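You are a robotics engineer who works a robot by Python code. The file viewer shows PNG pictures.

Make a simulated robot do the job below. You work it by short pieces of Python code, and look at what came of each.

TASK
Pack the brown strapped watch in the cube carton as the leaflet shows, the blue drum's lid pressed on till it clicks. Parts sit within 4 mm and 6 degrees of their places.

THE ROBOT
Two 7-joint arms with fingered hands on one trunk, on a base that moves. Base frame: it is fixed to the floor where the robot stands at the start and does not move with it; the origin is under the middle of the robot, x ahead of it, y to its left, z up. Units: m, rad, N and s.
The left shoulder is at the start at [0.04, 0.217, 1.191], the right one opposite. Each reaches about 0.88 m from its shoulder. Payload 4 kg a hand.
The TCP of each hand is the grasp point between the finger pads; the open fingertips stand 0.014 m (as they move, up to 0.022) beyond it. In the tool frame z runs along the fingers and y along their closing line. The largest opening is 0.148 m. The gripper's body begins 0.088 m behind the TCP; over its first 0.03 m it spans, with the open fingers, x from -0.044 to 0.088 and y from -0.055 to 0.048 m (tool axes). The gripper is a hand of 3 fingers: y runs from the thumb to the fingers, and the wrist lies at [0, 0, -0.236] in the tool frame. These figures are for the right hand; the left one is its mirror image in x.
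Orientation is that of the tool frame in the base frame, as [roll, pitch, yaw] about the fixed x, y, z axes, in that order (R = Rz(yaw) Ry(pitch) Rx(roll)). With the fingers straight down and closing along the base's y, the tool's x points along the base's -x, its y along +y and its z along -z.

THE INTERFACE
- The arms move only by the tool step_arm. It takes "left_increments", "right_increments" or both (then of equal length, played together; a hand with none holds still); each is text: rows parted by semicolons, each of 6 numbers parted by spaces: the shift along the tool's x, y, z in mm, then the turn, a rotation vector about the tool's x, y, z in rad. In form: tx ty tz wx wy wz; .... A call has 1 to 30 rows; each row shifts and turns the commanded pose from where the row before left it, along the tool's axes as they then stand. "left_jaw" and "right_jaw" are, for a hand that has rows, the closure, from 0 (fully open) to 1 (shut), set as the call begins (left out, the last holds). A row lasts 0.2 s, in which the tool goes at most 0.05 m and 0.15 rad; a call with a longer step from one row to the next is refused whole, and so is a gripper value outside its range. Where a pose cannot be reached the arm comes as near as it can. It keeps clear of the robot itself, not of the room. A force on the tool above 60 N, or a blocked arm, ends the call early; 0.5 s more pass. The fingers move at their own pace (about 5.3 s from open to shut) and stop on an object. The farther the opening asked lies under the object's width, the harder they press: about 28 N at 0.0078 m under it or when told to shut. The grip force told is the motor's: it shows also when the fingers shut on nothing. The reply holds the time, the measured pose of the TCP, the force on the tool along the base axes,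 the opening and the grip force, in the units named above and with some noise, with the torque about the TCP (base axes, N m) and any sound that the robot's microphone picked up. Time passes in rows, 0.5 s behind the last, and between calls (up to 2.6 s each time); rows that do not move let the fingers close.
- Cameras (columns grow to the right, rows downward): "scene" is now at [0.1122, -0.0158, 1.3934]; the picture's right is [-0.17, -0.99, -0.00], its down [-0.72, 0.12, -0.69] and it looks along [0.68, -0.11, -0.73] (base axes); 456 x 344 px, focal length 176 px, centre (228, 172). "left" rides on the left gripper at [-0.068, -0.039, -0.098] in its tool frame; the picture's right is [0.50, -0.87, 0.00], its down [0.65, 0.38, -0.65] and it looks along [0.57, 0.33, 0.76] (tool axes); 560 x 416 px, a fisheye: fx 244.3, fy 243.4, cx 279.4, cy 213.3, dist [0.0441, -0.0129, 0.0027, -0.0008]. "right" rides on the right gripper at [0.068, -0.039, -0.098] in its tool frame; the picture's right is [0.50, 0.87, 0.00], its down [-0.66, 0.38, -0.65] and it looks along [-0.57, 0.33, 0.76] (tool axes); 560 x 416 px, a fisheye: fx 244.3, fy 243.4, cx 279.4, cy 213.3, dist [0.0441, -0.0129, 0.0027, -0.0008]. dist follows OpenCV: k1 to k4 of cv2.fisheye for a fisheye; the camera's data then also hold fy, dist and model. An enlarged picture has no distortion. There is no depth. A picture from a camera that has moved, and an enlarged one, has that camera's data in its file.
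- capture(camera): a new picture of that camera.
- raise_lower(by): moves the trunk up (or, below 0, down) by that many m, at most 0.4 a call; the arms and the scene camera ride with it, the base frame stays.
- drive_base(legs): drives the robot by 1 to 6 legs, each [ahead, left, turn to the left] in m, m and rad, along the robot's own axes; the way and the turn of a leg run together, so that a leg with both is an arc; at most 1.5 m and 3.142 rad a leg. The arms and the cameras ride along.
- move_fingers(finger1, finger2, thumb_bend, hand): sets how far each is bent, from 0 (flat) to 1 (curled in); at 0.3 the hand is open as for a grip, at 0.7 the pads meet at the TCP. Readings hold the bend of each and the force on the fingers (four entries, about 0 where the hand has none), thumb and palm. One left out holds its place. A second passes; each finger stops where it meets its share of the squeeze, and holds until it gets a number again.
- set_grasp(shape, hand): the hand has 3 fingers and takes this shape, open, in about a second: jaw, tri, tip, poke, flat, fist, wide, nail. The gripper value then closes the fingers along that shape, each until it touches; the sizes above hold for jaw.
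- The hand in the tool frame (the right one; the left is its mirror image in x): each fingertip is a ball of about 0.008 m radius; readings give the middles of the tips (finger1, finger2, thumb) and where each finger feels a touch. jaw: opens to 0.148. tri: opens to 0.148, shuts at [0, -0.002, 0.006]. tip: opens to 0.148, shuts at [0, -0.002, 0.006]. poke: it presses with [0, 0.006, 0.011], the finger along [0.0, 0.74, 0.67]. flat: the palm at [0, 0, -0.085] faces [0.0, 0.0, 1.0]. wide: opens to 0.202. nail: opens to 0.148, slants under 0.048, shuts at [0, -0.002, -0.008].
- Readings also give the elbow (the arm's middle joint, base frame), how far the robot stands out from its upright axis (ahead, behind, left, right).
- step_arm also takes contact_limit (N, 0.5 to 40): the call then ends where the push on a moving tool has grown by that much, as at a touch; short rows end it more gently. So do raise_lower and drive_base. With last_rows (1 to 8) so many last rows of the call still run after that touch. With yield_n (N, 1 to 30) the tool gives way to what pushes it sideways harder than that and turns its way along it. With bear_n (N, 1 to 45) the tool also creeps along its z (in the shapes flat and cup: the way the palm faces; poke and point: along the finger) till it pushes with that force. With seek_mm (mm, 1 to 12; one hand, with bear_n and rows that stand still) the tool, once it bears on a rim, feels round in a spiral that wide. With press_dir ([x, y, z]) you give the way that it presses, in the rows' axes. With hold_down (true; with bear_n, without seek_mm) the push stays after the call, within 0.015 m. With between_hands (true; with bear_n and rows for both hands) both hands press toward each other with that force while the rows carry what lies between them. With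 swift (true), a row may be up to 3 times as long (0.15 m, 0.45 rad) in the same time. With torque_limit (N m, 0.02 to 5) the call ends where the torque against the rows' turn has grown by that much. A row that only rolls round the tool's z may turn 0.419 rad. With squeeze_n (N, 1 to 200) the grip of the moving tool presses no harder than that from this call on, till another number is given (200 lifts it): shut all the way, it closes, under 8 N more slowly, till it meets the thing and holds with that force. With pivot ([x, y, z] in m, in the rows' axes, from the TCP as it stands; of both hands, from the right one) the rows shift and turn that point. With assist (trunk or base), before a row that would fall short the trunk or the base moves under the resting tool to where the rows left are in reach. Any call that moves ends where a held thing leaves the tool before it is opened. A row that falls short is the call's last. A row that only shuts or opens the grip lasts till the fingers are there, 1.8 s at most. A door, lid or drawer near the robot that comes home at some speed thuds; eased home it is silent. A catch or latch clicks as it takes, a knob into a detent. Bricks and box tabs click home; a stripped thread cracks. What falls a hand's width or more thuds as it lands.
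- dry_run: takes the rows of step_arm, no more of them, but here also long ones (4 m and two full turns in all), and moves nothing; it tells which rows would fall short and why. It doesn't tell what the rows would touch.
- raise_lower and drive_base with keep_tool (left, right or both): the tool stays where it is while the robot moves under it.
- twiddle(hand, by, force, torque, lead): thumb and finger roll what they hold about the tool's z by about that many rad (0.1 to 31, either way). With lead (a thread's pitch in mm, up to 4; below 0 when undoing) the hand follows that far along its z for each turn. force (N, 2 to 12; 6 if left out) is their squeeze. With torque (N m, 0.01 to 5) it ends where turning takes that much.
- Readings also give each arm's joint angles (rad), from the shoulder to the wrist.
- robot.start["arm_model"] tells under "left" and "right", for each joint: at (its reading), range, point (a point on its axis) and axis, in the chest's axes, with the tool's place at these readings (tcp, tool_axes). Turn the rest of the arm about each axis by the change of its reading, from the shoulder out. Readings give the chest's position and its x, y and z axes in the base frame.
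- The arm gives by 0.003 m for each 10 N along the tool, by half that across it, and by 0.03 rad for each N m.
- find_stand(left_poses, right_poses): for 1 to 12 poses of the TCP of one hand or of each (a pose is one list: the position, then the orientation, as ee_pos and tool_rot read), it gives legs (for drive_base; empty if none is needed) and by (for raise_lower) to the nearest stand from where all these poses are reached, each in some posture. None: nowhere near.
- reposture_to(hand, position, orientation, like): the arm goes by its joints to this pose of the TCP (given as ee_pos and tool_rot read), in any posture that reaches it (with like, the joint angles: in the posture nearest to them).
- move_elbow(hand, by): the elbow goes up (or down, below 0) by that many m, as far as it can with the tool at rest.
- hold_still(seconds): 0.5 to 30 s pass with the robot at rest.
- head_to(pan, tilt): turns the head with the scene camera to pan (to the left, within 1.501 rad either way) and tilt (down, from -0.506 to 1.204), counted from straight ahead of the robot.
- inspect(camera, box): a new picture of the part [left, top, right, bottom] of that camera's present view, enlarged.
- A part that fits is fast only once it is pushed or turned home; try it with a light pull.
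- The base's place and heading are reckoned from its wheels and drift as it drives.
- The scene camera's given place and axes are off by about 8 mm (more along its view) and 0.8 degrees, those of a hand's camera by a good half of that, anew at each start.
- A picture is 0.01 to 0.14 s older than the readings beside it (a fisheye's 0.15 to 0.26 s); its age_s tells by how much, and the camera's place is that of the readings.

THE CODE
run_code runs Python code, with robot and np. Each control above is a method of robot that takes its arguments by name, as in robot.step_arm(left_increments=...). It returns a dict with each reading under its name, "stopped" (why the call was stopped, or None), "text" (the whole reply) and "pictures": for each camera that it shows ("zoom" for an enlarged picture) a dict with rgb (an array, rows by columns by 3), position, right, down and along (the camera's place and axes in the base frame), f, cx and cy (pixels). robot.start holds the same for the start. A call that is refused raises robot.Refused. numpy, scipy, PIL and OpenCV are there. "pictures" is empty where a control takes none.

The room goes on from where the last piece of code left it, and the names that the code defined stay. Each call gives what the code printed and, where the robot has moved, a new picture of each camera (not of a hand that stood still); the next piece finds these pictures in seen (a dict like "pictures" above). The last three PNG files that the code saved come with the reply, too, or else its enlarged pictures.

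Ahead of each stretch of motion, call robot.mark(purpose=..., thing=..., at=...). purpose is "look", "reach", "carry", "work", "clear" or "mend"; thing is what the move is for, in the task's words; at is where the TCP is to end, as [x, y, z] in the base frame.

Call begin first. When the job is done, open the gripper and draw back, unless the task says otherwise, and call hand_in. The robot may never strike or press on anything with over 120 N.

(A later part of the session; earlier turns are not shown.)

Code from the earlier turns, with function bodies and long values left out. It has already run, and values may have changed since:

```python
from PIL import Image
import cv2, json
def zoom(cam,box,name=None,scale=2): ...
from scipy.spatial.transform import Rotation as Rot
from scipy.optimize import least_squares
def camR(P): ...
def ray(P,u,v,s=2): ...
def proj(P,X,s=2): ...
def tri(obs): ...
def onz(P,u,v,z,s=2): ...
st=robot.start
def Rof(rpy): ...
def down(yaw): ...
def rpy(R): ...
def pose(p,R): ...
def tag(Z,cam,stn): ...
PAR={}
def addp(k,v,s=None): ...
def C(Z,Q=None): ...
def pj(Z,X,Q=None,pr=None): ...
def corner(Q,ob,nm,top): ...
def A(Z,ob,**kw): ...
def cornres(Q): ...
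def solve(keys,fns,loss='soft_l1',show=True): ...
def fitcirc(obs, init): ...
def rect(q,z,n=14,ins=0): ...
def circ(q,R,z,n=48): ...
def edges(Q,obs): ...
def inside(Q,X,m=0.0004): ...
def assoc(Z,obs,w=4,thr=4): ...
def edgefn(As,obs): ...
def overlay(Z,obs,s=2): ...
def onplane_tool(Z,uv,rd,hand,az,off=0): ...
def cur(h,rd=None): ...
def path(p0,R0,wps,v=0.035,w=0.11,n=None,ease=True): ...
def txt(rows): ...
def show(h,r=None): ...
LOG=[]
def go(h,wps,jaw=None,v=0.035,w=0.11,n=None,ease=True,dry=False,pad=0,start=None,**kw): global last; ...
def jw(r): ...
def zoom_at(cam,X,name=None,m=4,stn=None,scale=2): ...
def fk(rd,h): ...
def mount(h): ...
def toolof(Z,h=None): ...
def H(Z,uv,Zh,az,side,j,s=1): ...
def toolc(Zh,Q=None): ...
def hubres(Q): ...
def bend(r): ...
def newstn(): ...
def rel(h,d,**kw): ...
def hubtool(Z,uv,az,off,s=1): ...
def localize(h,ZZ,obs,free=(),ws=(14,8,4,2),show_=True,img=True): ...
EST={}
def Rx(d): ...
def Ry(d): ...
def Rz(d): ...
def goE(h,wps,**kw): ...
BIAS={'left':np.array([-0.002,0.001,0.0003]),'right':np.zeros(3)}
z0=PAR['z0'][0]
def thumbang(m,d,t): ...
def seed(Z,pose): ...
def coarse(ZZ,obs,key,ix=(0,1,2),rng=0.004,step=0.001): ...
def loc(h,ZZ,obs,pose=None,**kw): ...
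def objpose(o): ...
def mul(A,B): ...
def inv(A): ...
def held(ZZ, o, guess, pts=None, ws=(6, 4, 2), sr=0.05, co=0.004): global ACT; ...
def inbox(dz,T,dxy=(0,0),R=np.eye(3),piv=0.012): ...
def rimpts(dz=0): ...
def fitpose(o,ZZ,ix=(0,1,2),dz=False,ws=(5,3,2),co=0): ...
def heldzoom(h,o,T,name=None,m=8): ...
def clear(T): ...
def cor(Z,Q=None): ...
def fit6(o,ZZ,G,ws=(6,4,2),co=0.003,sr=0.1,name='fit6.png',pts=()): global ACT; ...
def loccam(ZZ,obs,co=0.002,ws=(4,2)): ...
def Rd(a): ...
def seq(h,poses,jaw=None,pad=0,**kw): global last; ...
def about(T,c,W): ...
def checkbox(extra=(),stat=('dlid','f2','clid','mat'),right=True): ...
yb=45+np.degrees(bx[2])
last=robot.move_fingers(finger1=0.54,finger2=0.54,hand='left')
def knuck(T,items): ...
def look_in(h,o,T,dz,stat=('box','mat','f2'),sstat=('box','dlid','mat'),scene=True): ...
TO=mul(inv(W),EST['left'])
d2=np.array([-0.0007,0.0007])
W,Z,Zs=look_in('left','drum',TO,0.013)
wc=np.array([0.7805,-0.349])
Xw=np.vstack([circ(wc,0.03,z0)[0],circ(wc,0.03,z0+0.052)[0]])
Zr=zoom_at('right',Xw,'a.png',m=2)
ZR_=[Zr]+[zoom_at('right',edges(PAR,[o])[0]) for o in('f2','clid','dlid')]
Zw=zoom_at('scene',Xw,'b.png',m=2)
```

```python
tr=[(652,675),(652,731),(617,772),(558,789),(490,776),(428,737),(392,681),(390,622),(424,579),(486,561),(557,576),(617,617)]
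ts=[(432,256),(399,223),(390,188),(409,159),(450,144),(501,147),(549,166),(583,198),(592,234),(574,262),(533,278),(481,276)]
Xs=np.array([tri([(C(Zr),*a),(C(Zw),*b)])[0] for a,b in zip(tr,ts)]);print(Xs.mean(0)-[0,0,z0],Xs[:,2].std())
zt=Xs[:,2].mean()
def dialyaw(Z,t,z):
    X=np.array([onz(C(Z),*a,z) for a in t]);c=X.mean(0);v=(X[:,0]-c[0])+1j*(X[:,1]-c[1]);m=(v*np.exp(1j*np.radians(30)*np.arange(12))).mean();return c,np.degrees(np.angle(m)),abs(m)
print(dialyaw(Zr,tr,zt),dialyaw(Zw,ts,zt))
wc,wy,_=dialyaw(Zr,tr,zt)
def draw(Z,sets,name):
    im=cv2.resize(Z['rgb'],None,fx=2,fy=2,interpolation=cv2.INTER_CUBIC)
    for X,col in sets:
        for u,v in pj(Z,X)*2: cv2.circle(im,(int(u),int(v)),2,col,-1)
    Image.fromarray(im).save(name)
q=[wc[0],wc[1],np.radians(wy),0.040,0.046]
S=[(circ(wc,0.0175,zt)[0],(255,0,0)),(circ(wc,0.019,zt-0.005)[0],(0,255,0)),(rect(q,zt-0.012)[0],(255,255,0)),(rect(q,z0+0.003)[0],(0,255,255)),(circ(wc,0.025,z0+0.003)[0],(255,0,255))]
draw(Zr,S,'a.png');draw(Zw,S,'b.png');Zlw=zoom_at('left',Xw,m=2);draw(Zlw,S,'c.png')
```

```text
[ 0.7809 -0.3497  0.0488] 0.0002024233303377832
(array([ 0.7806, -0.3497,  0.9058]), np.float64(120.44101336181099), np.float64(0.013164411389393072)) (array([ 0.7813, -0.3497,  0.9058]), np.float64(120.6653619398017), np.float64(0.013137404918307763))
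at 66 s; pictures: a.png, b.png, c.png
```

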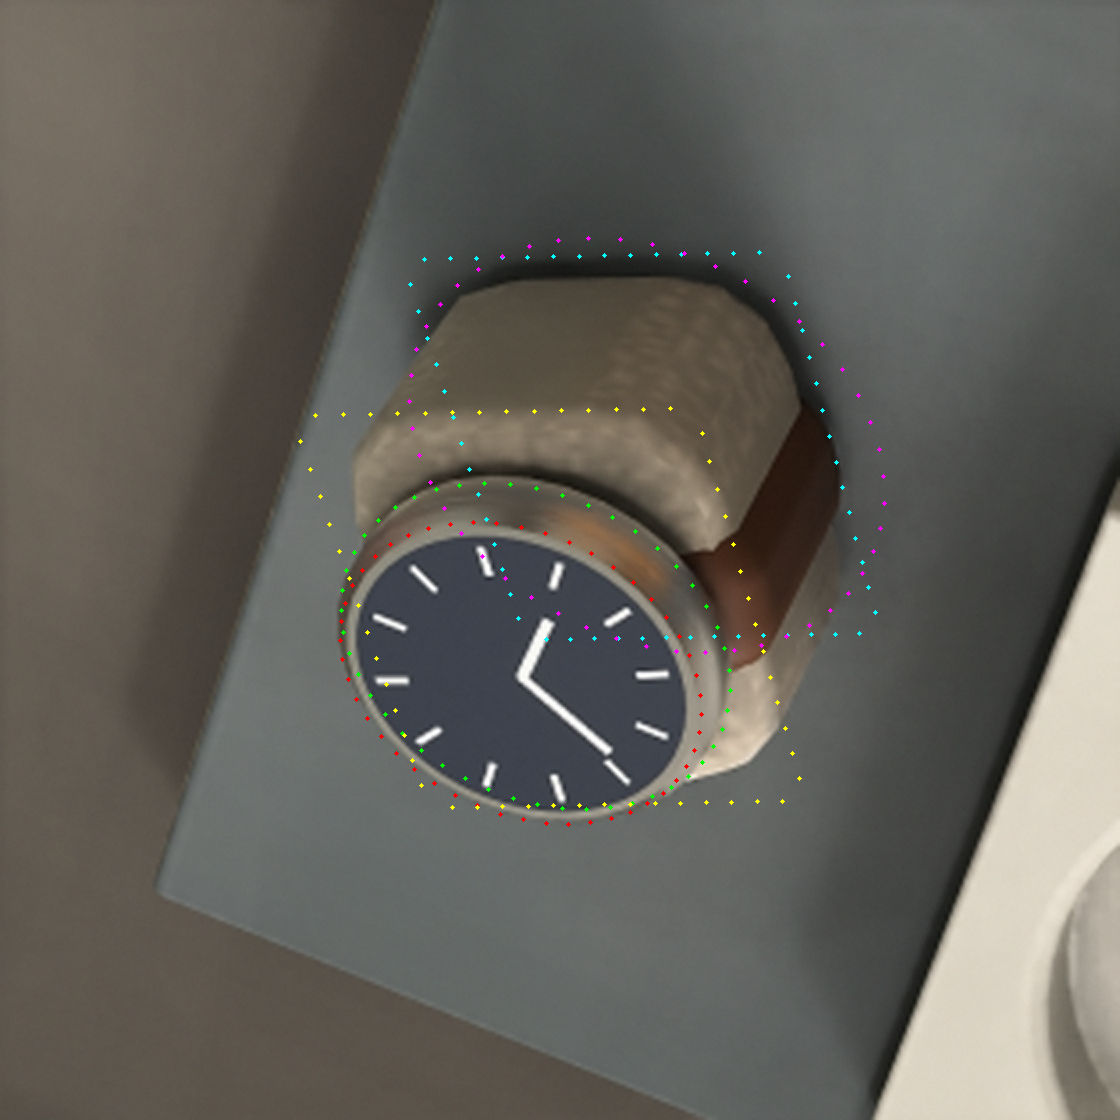

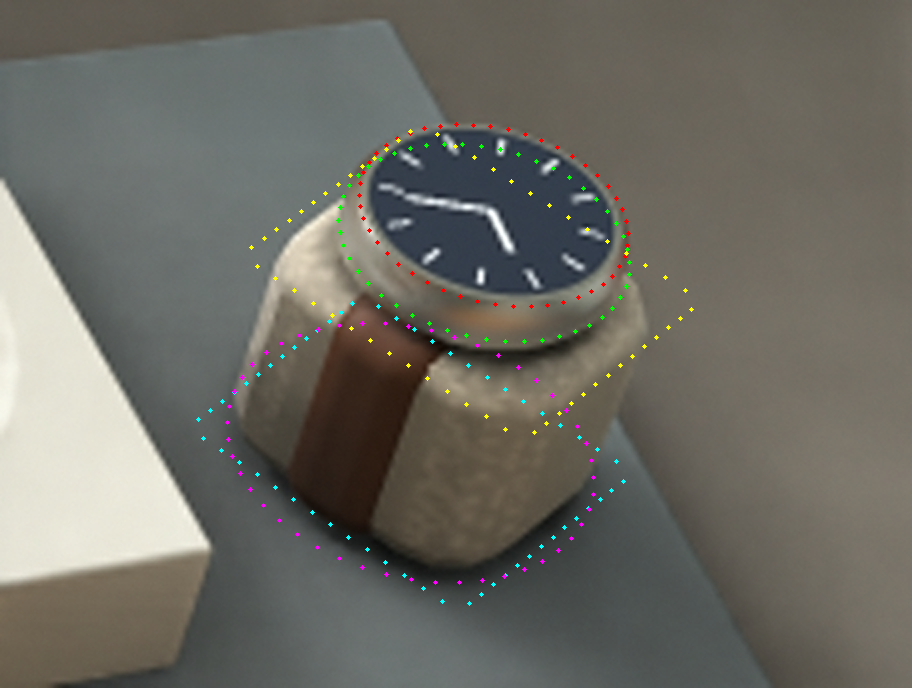

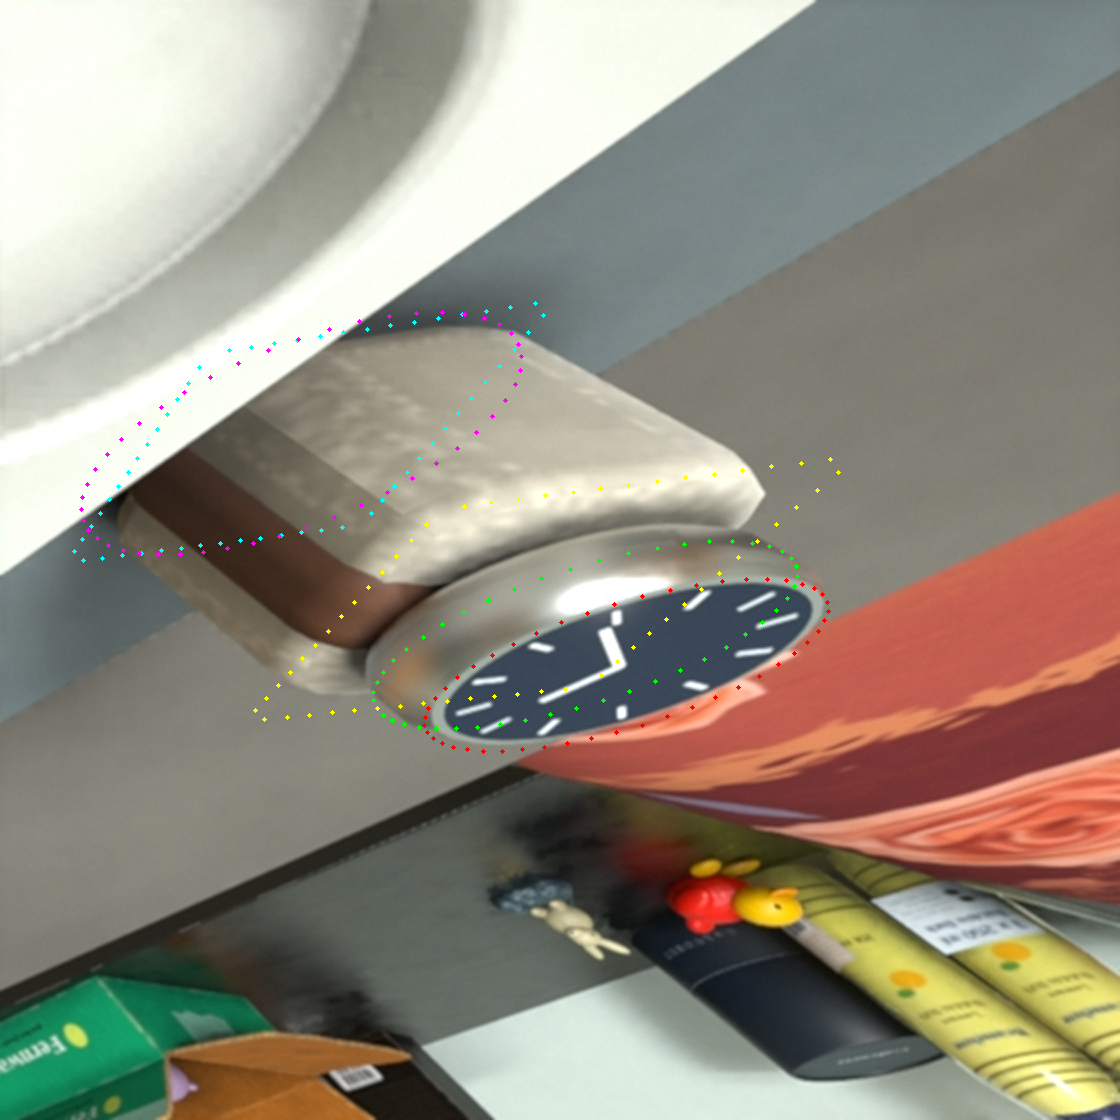

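```python
def go2(wl,wr,n,jl=None,jr=None,pad=0,dry=False,vl=(0.035,0.11),vr=(0.035,0.11),**kw):
    global last
    a={}
    for h,w_,j,v in(('left',wl,jl,vl),('right',wr,jr,vr)):
        rows=np.vstack([path(*EST[h],w_,*v,n=n),np.zeros((pad,6))]);a[h+'_increments']=txt(rows)
        if j is not None and not dry: a[h+'_jaw']=float(j)
    if dry: print(robot.dry_run(**a)['text']);return
    last=robot.step_arm(**a,**kw);LOG.append(last)
    for h,w_ in(('left',wl),('right',wr)):
        show(h);EST[h]=(np.array(w_[-1][0],float),w_[-1][1]) if last['stopped'] is None else (cur(h)[0]-BIAS[h],cur(h)[1])
def show(h,r=None):
    r=last if r is None else r
    p,R=cur(h,r);e=Rot.from_matrix(R@down(0).T).as_euler('xyz',degrees=True)
    print(h,'t',r['clock'],'stop:',r['stopped'],'pos',p,'tilt/yaw',e.round(2),'F',r[h+'_contact_force'],r.get(h+'_mean force',''),'M',r[h+'_moment'],'w',r[h+'_width'],'grip',r[h+'_grip_force'],'bend',r[h+'_bend'],'ff',r[h+'_finger forces'],'tips',r[h+'_fingertips'],'touch',r.get(h+'_touch'),'q',r[h+'_joint angles'])
    for k in r:
        if k not in st and 'mean force' not in k and '_touch' not in k and 'joints allow' not in k and not k.startswith('stopped'): print('  ',k,r[k])
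wc=np.array([0.7808,-0.3497]);wy=120.5;Rw=down(wy-45);pw=np.array([*wc,z0+0.0488-0.004+0.006])
p,R=EST['left'];sh=np.array([0.0015,-0.0015,0])
wl=[(p+sh+[0,0,0.02],R),(p+sh+[0,0,0.085],R),(p+[-0.012,0.012,0.122],R)]
wr=[(pw+[-0.02,0.008,0.10],down(wy-53)),(pw+[0,0,0.025],Rw)]
go2(wl,wr,16,dry=True)
robot.mark(purpose='clear',thing='blue drum',at=[float(a) for a in wl[-1][0]])
last=robot.move_fingers(finger1=0.452,finger2=0.452,hand='left');show('left')
```

```text
every row is in reach
left fingertips at the last pose, as now bent (base frame): [[0.758, -0.02, 1.044], [0.696, -0.08, 1.044], [0.719, -0.042, 1.063]]
right fingertips at the last pose, as now bent (base frame): [[0.721, -0.407, 0.929], [0.756, -0.269, 0.929], [0.857, -0.369, 0.929]]
left t 67.0 stop: None pos [ 0.7548 -0.0783  0.9287] tilt/yaw [ 3.3  -0.29 44.15] F [-0.7, 0.4, 0.5] [0.06, -0.16, 0.36] M [-0.03, 0.0, 0.0] w 0.036 grip 0.1 bend [0.45, 0.45, 0.83] ff [0.0, 0.1, 0.0, 0.0, 0.1, 0.0] tips [[-0.0477, 0.0275, 0.0065], [0.0467, 0.0274, 0.0065], [0.0, 0.0338, -0.0109]] touch None q [1.649, -0.089, -1.81, 1.073, -1.904, 1.738, -0.194]
at 67 s; pictures: scene
```

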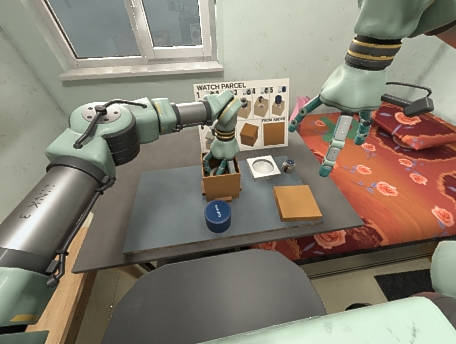

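```python
robot.mark(purpose='reach',thing='brown strapped watch',at=[float(a) for a in pw])
go2(wl,wr,15,jr=jw(0.036),pad=2)
newstn();Zl=[zoom_at('left',np.vstack([rimpts(),rimpts(-0.135)]),'a.png'),zoom_at('left',edges(PAR,['f2'])[0])]
PAR['dz_drum'][0]=0.013
loc('left',Zl,['box','f2','mat']);L=checkbox([Zl[0]],stat=('dlid','mat'),right=False)
Zs=zoom_at('scene',rimpts());Wd=fit6('drum',[Zl[0],Zs],objpose('drum'),co=0.002)
Zr=[zoom_at('right',edges(PAR,[o])[0]) for o in('f2','box','dlid')]+[zoom_at('right',Xw,'b.png',m=25)]
loc('right',Zr,['f2','box','dlid','mat'])
```

```text
left t 71.3 stop: None pos [ 0.7423 -0.0658  1.0498] tilt/yaw [ 3.3  -0.29 44.15] F [0.8, 0.2, -0.6] [0.01, 0.04, -0.09] M [-0.02, 0.01, 0.0] w 0.036 grip 0.0 bend [0.45, 0.45, 0.83] ff [0.0, 0.0, 0.0, 0.1, 0.0, 0.0] tips [[-0.0473, 0.0268, 0.0064], [0.0467, 0.0274, 0.0065], [0.0, 0.0338, -0.0109]] touch None q [1.862, -0.037, -1.738, 1.147, -1.845, 1.93, -0.269]
right t 71.3 stop: None pos [ 0.7784 -0.348   0.9364] tilt/yaw [ 0.02  0.06 75.38] F [0.3, 0.3, -0.1] [0.1, 0.0, -0.17] M [0.01, -0.01, -0.03] w 0.0567 grip 0.1 bend [0.55, 0.55, 0.54] ff [0.1, 0.0, 0.1, 0.1, 0.0, 0.0] tips [[0.031, 0.0179, 0.005], [-0.0312, 0.0176, 0.0058], [-0.0006, -0.0361, 0.0062]] touch None q [1.6, 0.826, -1.669, 1.4, -2.108, 1.81, 0.253]
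n [ 2.9649 -0.7288 -0.7803  1.6125  1.0405  2.2747] pts 265 of 303 rms 0.99
TCP vis [ 0.744  -0.067   1.0493] [ 3.3  -0.18 44.28] read-vis [-1.7144  1.1628  0.4786]
vis-expected [-0.7376  0.1461 -1.1325]
n_scene_22 [-0.3172  0.1845 -0.6368 -0.4451 -1.4408  0.2483] 229 0.72
box [ 0.7407 -0.0624 -0.0169  0.1178  0.1179  0.1348  0.0029] [0.] pts 245 rms 0.73
drum pts [112, 55] rms 0.55 in box frame mm [ 0.2829 -0.5645 14.0748] [0.13 0.28 0.97]
n [ 1.6631  0.6682 -1.625   0.7559  3.8621  1.6761] pts 232 of 465 rms 1.2
TCP vis [ 0.7809 -0.3489  0.933 ] [ 0.31  0.14 75.54] read-vis [-2.486   0.8956  3.3758]
vis-expected [0.086  0.8044 0.2459]
at 71 s; pictures: scene, right, left, a.png, fit6.png, b.png
```

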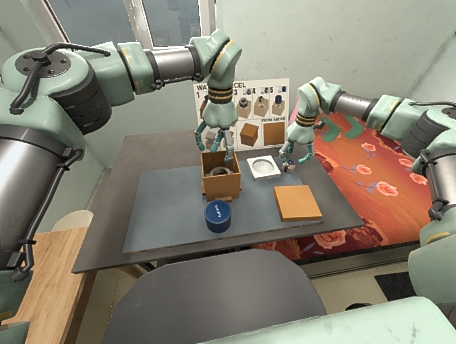

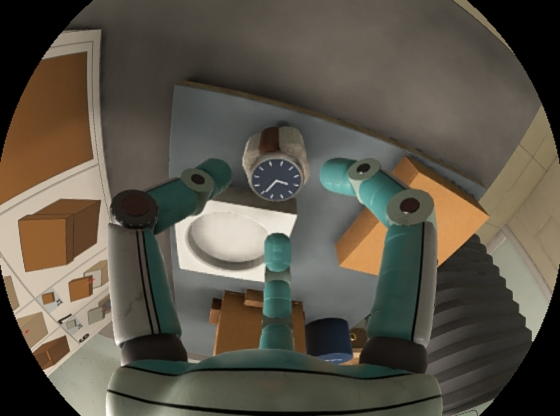

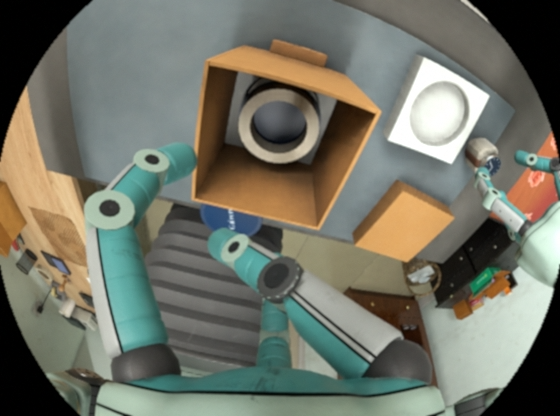

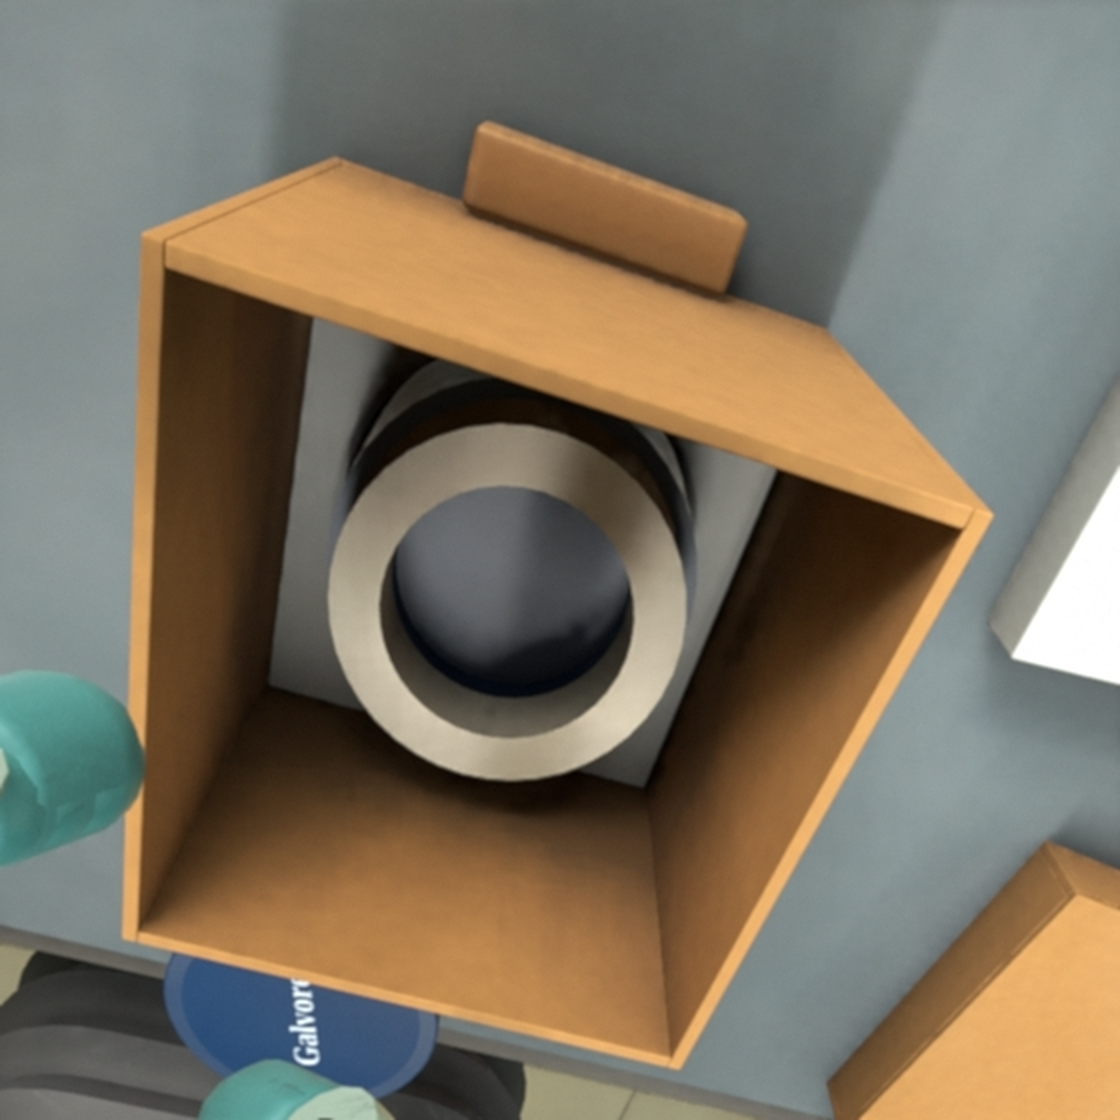

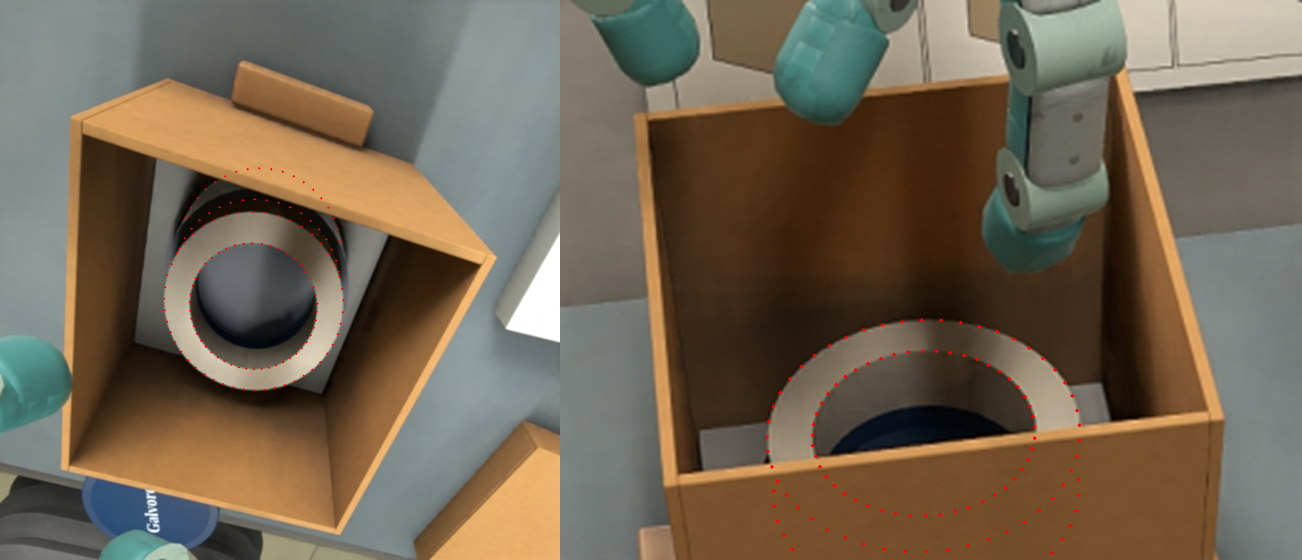

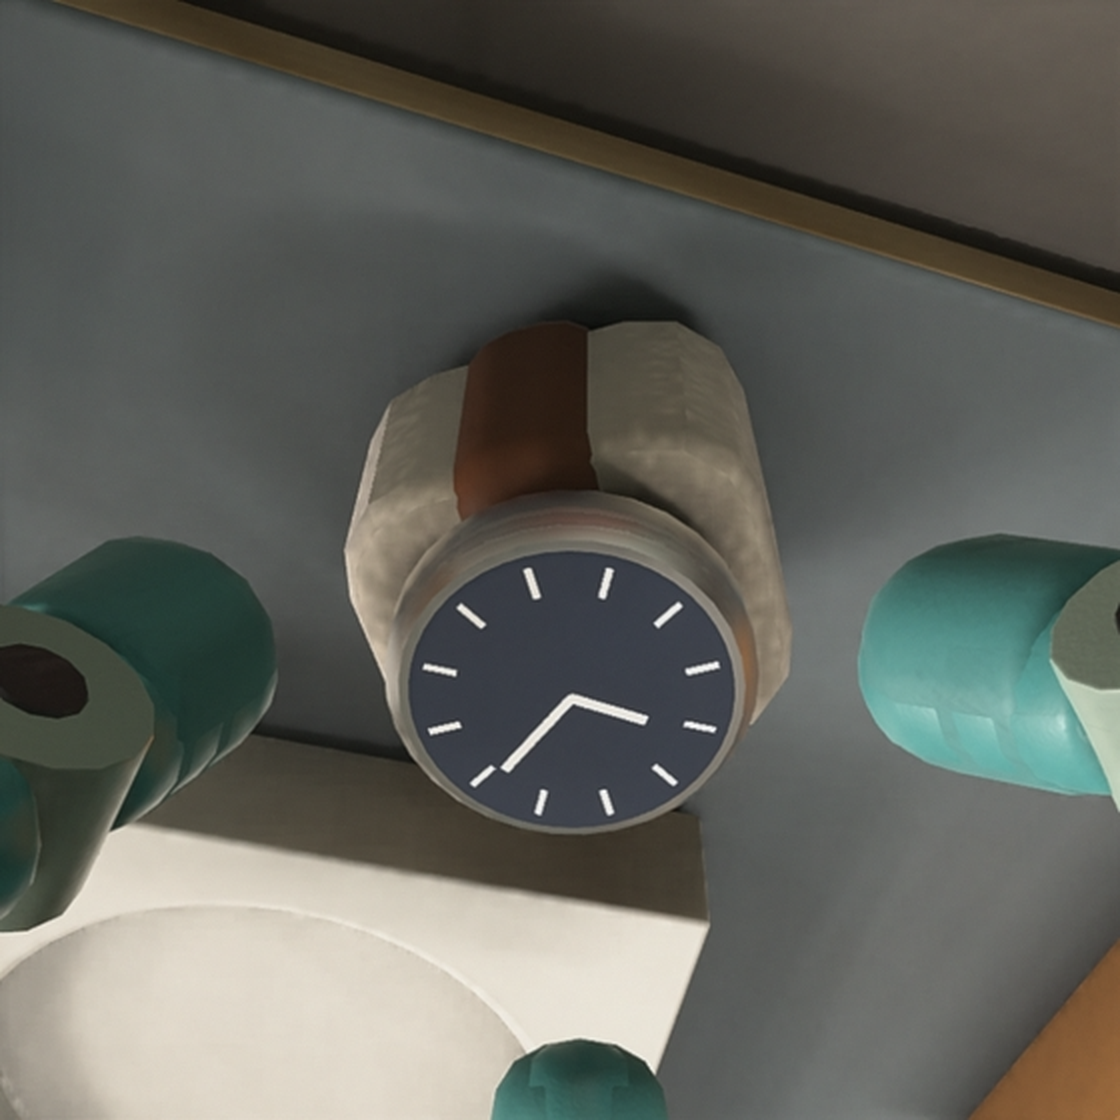

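```python
REC=(Wd[0]+Wd[1]@[0,0,0.062])[:2];PAR['drum'][:2]=REC;PAR['dz_drum'][0]=0.0136;bx=PAR['box'].copy()
TK=np.array([[0.01315*np.cos(-k*np.pi/6),0.01315*np.sin(-k*np.pi/6),0.0488] for k in range(12)])
def ticks(Z,W):
    im=Z['rgb'].astype(float).mean(2);uv=pj(Z,TK@W[1].T+W[0]);poly=pj(Z,(TK*[1.21,1.21,1])@W[1].T+W[0])
    m=np.zeros(im.shape,np.uint8);cv2.fillPoly(m,[poly.astype(np.int32)],1);v=im[m>0];th=(np.median(v)+np.percentile(v,98))/2
    n,lab,stt,cen=cv2.connectedComponentsWithStats(((im>th)&(m>0)).astype(np.uint8));cen=cen[1:]+0.5;sp=np.linalg.norm(uv-np.roll(uv,1,0),axis=1).mean();out=[]
    for k in range(12):
        d=np.linalg.norm(cen-uv[k],axis=1);j=d.argmin()
        if d[j]<0.3*sp and k!=2: out.append((k,cen[j]))
    return out
def fitwatch(obs,G,sr=0.1):
    def W_(x): return G[0]+x[:3],Rot.from_rotvec(x[3:]).as_matrix()@G[1]
    def f(x):
        W=W_(x);return np.concatenate([(pj(Z,TK[[k for k,_ in o]]@W[1].T+W[0])-np.array([u for _,u in o])).ravel() for Z,o in obs]+[x[3:5]/sr])
    s=least_squares(f,np.zeros(6),loss='soft_l1',x_scale=0.001);W=W_(s.x)
    print('watch',W[0]-[0,0,z0],Rot.from_matrix(W[1]).as_euler('xyz',degrees=True).round(2),'n',[len(o) for _,o in obs],'rms',np.sqrt(np.mean(s.fun**2)).round(2));return W
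t=[(606,802),(541,802),(483,776),(444,729),(440,669),(471,616),(532,584),(606,584),(668,615),(702,668),(700,727),(664,775)]
Ww=fitwatch([(Zr[3],[(k,np.array(u)/2) for k,u in enumerate(t)])],(np.array([*wc,z0]),Rz(wy)),sr=0.002)
Ww=fitwatch([(Zr[3],ticks(Zr[3],Ww))],Ww)
def balls(h,Z,T=None):
    T=T or EST[h];out=[]
    for t in np.array(last[h+'_fingertips'])@T[1].T+T[0]:
        d=t-Z['position'];d/=np.linalg.norm(d);a=np.cross(d,[0,0,1.]);a/=np.linalg.norm(a);b=np.cross(d,a);out+=[t+0.008*(a*np.cos(q)+b*np.sin(q)) for q in np.linspace(0,6.3,30)]
    return np.array(out)
Zs=zoom_at('scene',np.vstack([Xw,circ(wc,0.05,z0+0.09)[0]]));draw(Zs,[(balls('right',Zs),(255,0,0))],'a.png')
Zs=zoom_at('left',np.vstack([Xw,circ(wc,0.05,z0+0.09)[0]]));draw(Zs,[(balls('right',Zs),(255,0,0))],'b.png')
```

```text
watch [ 0.7811 -0.3495 -0.0004] [  0.01   0.   120.62] n [12] rms 0.25
watch [ 0.7807 -0.3499 -0.0001] [  0.58  -0.04 120.78] n [11] rms 0.11
at 71 s; pictures: a.png, b.png
```

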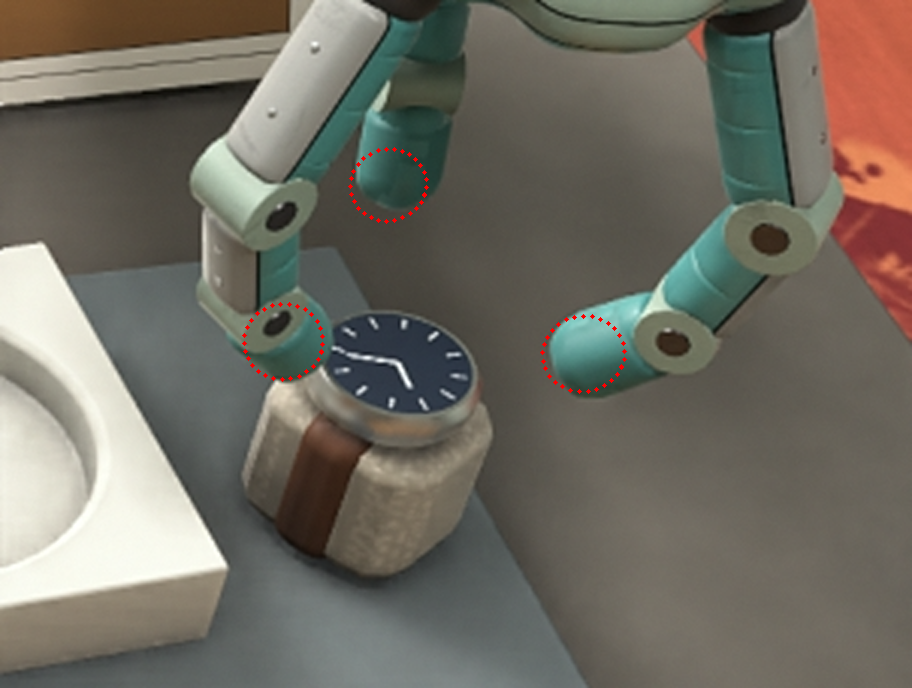

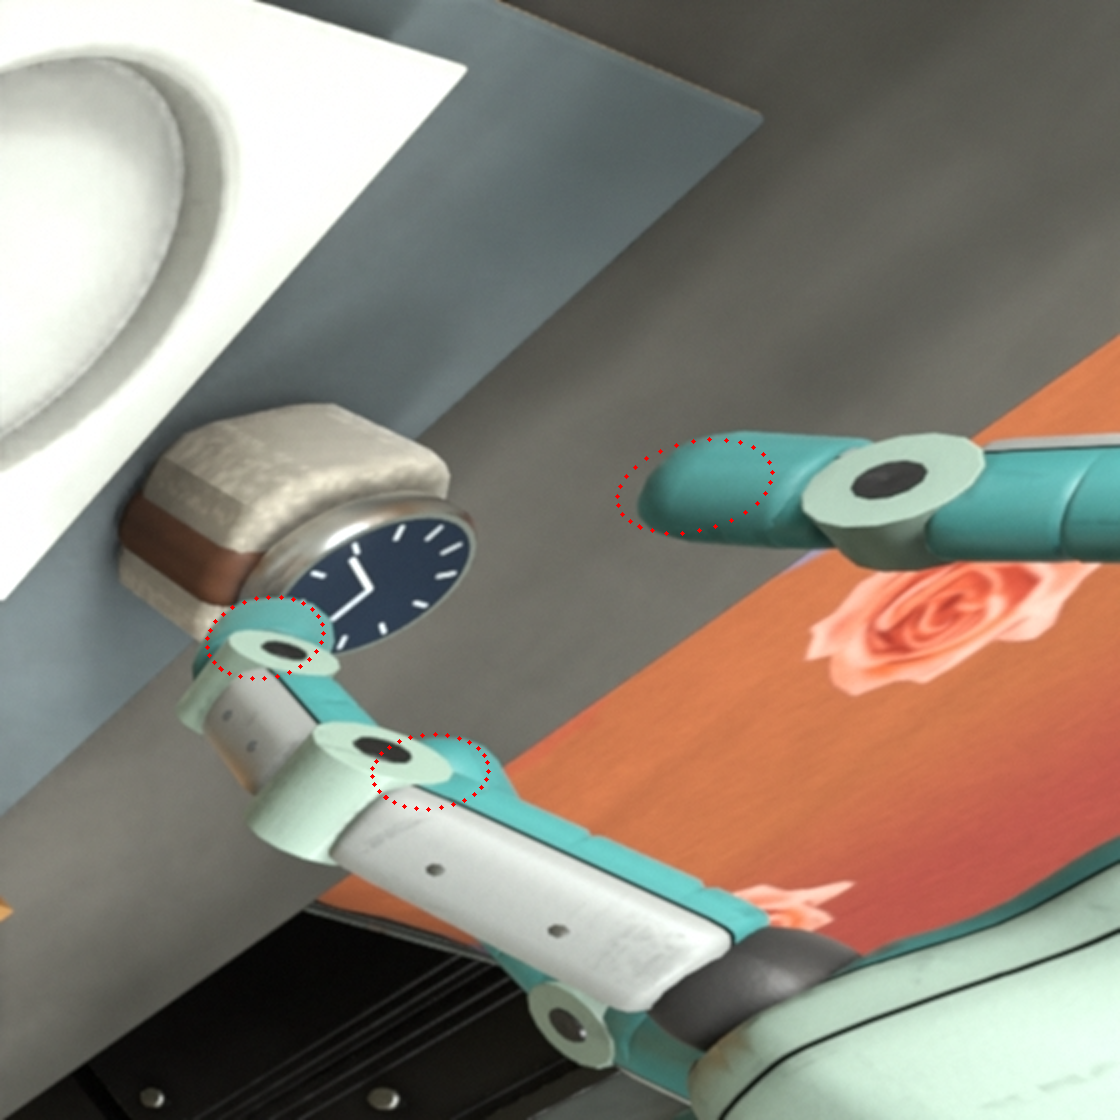

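```python
pw=np.array([0.7808,-0.3497,z0+0.0488-0.0045+0.006])
goE('right',[(pw,Rw)],n=5,jaw=jw(0.032))
last=robot.step_arm(right_increments='0 0 0 0 0 0',right_jaw=1.0,squeeze_n=10);show('right')
newstn();Z=zoom_at('right',Xw,'a.png',m=30);Zs=zoom_at('scene',np.vstack([Xw,circ(wc,0.04,z0+0.06)[0]]),'b.png')
```

```text
right t 72.9 stop: None pos [ 0.7775 -0.3487  0.9091] tilt/yaw [-0.26  0.   75.38] F [-0.3, -0.4, 0.8]  M [0.01, -0.03, 0.01] w 0.0465 grip 0.0 bend [0.57, 0.57, 0.57] ff [0.1, 0.1, 0.0, 0.1, 0.1, 0.1] tips [[0.0287, 0.0158, 0.0064], [-0.0279, 0.0165, 0.0062], [0.0001, -0.0314, 0.0052]] touch None q [1.545, 0.829, -1.66, 1.401, -2.119, 1.752, 0.283]
right t 74.0 stop: None pos [ 0.778  -0.3487  0.909 ] tilt/yaw [-0.26  0.   75.38] F [-0.5, 0.2, -0.1] [0.06, 0.14, -0.02] M [0.04, 0.02, -0.02] w 0.0327 grip 9.5 bend [0.62, 0.61, 0.61] ff [7.1, 8.3, 0.0, 0.0, 7.8, 0.0] tips [[0.0204, 0.012, 0.0063], [-0.0207, 0.0121, 0.0057], [0.0002, -0.0244, 0.0058]] touch [[0.0164, 0.0094, 0.0066], [-0.0167, 0.0092, 0.0076], [0.0002, -0.0185, 0.0059]] q [1.545, 0.827, -1.66, 1.398, -2.117, 1.752, 0.281]
at 74 s; pictures: scene, right, a.png, b.png
```

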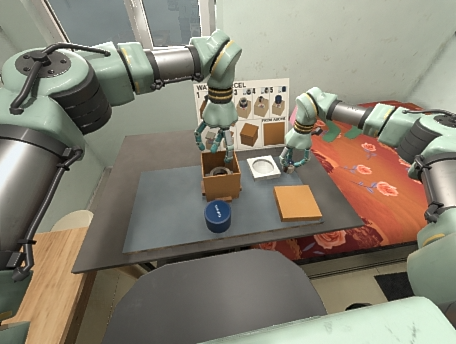

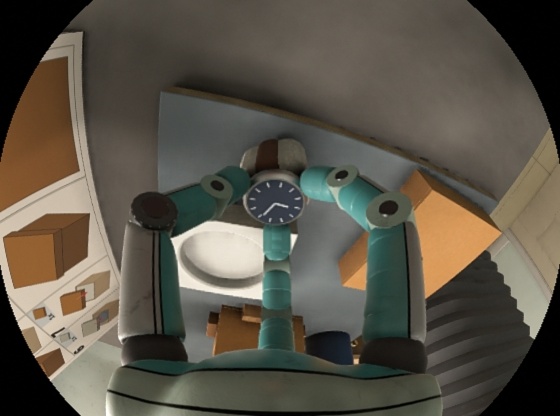

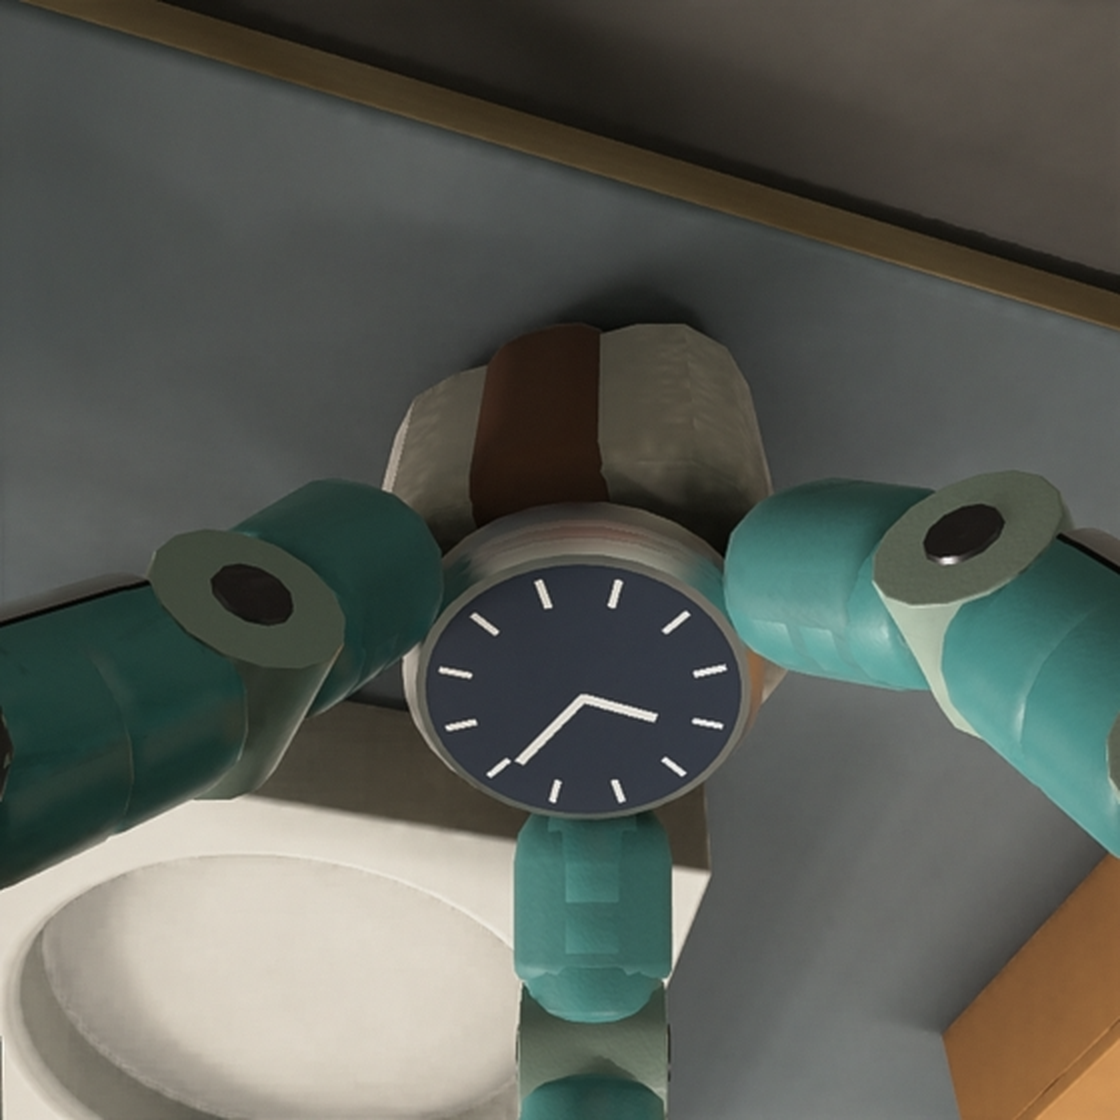

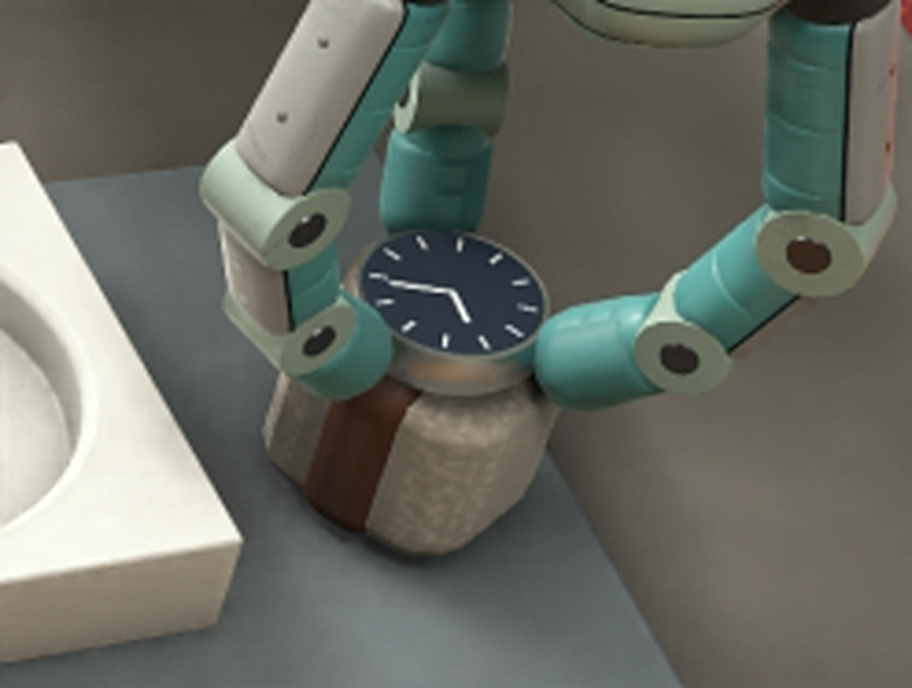

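```python
Zr=[Z]+[zoom_at('right',edges(PAR,[o])[0]) for o in('f2','clid','box')];loc('right',Zr,['f2','clid','box','mat'],img=False)
Ww=fitwatch([(Z,ticks(Z,Ww))],Ww);TW=mul(inv(Ww),EST['right']);print(TW[0])
Pr=tag(dict(seen['right']),'right',99)
km=hubtool(Pr,(389,209),30,-0.01);kd=hubtool(Pr,(341,174),30,-0.009);tm=hubtool(Pr,(154,210),-90,0.009);td=hubtool(Pr,(216,186),-90,0.009);print(km,kd,tm,td)
robot.mark(purpose='carry',thing='brown strapped watch',at=[float(REC[0]),float(REC[1]),float(z0+0.098)])
p,R=EST['right'];pl,Rl=EST['left']
go2([(pl+[-0.05,0.085,0.005],down(yb))],[(p+[0,0,0.035],R)],6,pad=1)
newstn();Z=zoom_at('right',Xw+[0,0,0.035],m=30);seed(Z,EST['right']);G=mul(EST['right'],inv(TW));Ww=fitwatch([(Z,ticks(Z,G))],G);TW=mul(inv(Ww),EST['right']);print(TW[0])
```

```text
n [ 1.7109  1.532   1.1925 -5.685   0.8317  1.3926] pts 246 of 480 rms 1.41
TCP vis [ 0.7794 -0.3483  0.9096] [-0.19  0.39 75.47] read-vis [-1.4475 -0.3542 -0.597 ]
vis-expected [-1.3525  1.3542  2.3187]
watch [ 0.78   -0.3494  0.0002] [  0.55   0.14 121.13] n [11] rms 0.12
[0.0011 0.0004 0.0525]
[ 0.0528 -0.0423] [ 0.0407 -0.0082] [ 0.0551 -0.0428] [ 0.0364 -0.0147]
left t 76.0 stop: None pos [0.6923 0.0187 1.054 ] tilt/yaw [-0.32  0.06 43.46] F [-0.3, 0.8, -0.7]  M [0.02, -0.02, 0.0] w 0.036 grip 0.0 bend [0.45, 0.45, 0.83] ff [0.0, 0.0, 0.1, 0.0, 0.0, 0.0] tips [[-0.0473, 0.0268, 0.0064], [0.0467, 0.0274, 0.0065], [0.0, 0.0338, -0.0109]] touch None q [1.878, 0.293, -1.669, 1.674, -1.873, 1.85, -0.03]
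right t 76.0 stop: None pos [ 0.777  -0.3495  0.9451] tilt/yaw [-0.26  0.   75.38] F [1.0, 0.0, -1.4]  M [0.03, -0.01, 0.01] w 0.0327 grip 9.7 bend [0.62, 0.61, 0.61] ff [8.4, 8.9, 0.1, 0.0, 9.1, 0.0] tips [[0.0202, 0.012, 0.0052], [-0.0207, 0.0121, 0.0057], [0.0002, -0.0244, 0.0058]] touch [[0.0165, 0.008, 0.0062], [-0.017, 0.0092, 0.0082], [-0.0004, -0.0187, 0.0061]] q [1.618, 0.834, -1.669, 1.412, -2.108, 1.824, 0.251]
watch [ 0.7798 -0.3506  0.0362] [  1.13   1.14 120.86] n [11] rms 0.11
[0.001  0.0002 0.0515]
at 76 s; pictures: scene, right, left, 325_zoom.png, 327_zoom.png, 330_zoom.png
```

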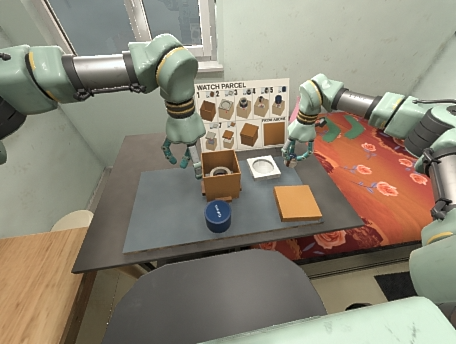

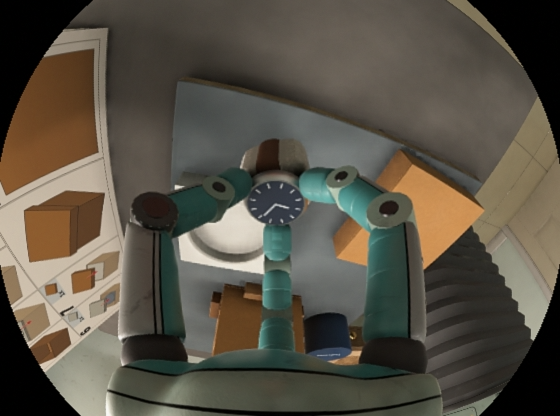

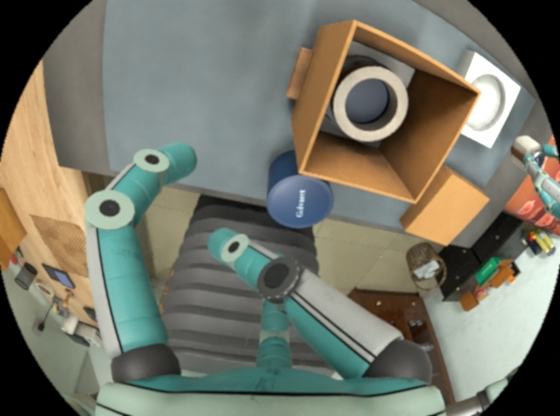

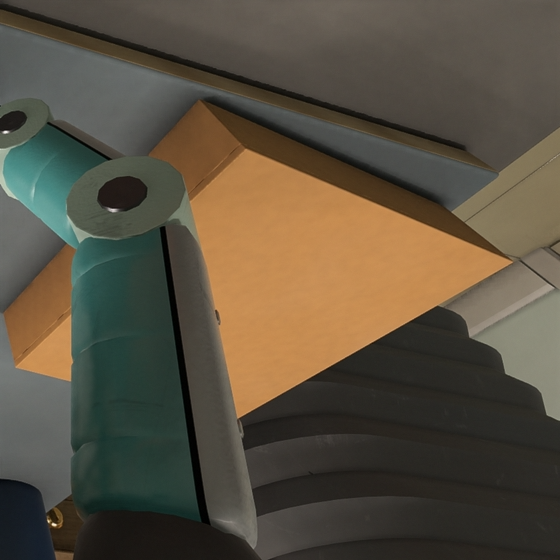

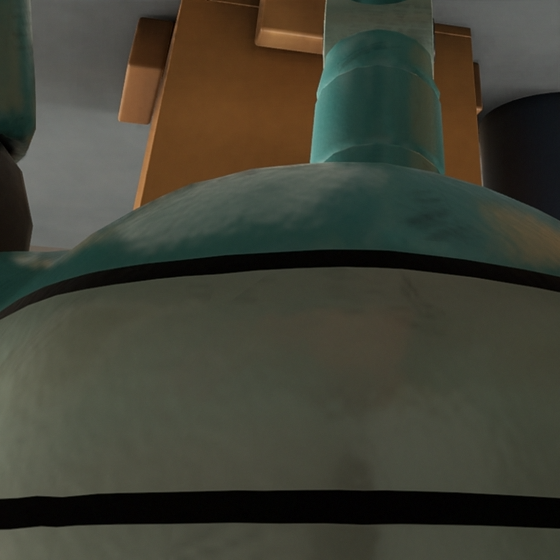

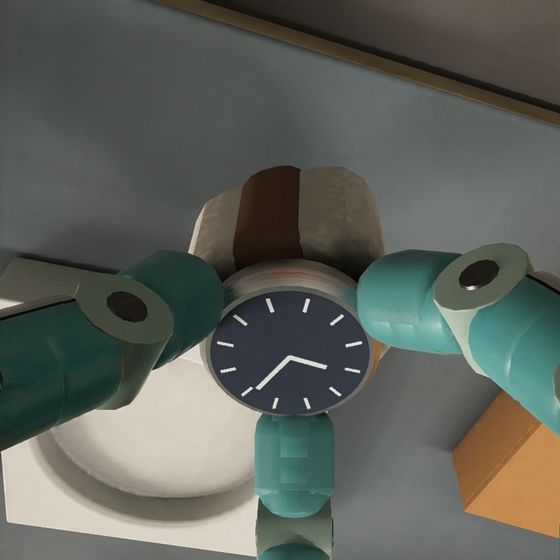

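```python
dxy=REC-bx[:2];p,R=EST['right']
Tb=inbox(0.17,TW,dxy);yp=np.degrees(bx[2])-45
wr=[(p+[-0.004,0.02,0.085],down(55)),(Tb[0]+[0.02,-0.15,0.003],down(5)),(Tb[0]+[0.003,-0.02,-0.003],Rz(5)@Tb[1]),inbox(0.135,TW,dxy),inbox(0.086,TW,dxy)]
wl=[([0.62,0.15,1.05],down(yb))]
go2(wl,wr,24,dry=True)
go2(wl,wr,24,pad=3,vr=(0.025,0.12))
newstn();G=mul(EST['right'],inv(TW));Z=zoom_at('right',Xw-[*wc,z0]+G[0],'a.png',m=30)
Zr=[zoom_at('right',np.vstack([rimpts(),rimpts(-0.135)])),zoom_at('right',edges(PAR,['f2'])[0]),Z];loc('right',Zr,['box','f2','mat','drum'])
Zs=zoom_at('scene',np.vstack([rimpts(),rimpts(0.03)]),'b.png');ZS_=[Zs]+[zoom_at('scene',edges(PAR,[s])[0]) for s in('box','dlid','mat')];loccam(ZS_,['box','dlid','mat'],co=0)
G=mul(EST['right'],inv(TW));Ww=fitwatch([(Z,ticks(Z,G))],G);print((Ww[0][:2]-REC)*1000,np.degrees(bx[2]))
```

```text
every row is in reach
left fingertips at the last pose, as now bent (base frame): [[0.635, 0.203, 1.043], [0.567, 0.138, 1.043], [0.596, 0.176, 1.06]]
right fingertips at the last pose, as now bent (base frame): [[0.736, -0.041, 0.99], [0.764, -0.071, 0.99], [0.724, -0.08, 0.989]]
left t 82.3 stop: None pos [0.6196 0.1519 1.0489] tilt/yaw [-0.38  0.   43.58] F [0.2, 0.2, -0.5] [0.06, 0.04, 0.11] M [0.02, -0.02, -0.04] w 0.036 grip 0.1 bend [0.45, 0.45, 0.83] ff [0.0, 0.0, 0.0, 0.0, 0.0, 0.0] tips [[-0.0473, 0.0268, 0.0064], [0.0467, 0.0274, 0.0065], [0.0, 0.0338, -0.0109]] touch None q [1.916, 0.693, -1.667, 2.122, -1.876, 1.859, 0.019]
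right t 82.3 stop: None pos [ 0.7404 -0.0661  0.9966] tilt/yaw [ -0.03  -1.09 -45.99] F [1.1, 0.0, 0.3] [-0.17, 0.03, -0.64] M [0.01, -0.03, 0.04] w 0.0327 grip 9.7 bend [0.62, 0.61, 0.61] ff [7.8, 9.4, 0.0, 0.0, 10.2, 0.0] tips [[0.0203, 0.011, 0.0061], [-0.022, 0.0105, 0.0062], [0.0002, -0.0244, 0.0058]] touch [[0.016, 0.0076, 0.0059], [-0.0173, 0.0084, 0.0084], [0.0, -0.0194, 0.0061]] q [1.492, 0.312, -1.295, 1.557, -2.519, 2.307, 2.744]
n [ 3.7665  0.8334 -0.4686  0.0216  3.626   0.3863] pts 468 of 680 rms 0.9
TCP vis [ 0.7428 -0.0647  0.9961] [ -0.15  -0.98 -46.09] read-vis [-2.3637 -1.4262  0.4982]
vis-expected [ 0.4626 -1.7042  1.6658]
n_scene_25 [ 0.0884  0.304  -0.1708 -0.6165 -0.3965  0.3839] 518 0.73
watch [ 0.7417 -0.065   0.0875] [ 0.12 -0.25 -0.94] n [11] rms 0.16
[ 0.4848 -1.8528] -0.9681306256748479
at 82 s; pictures: scene, right, left, a.png, loc.png, b.png
```

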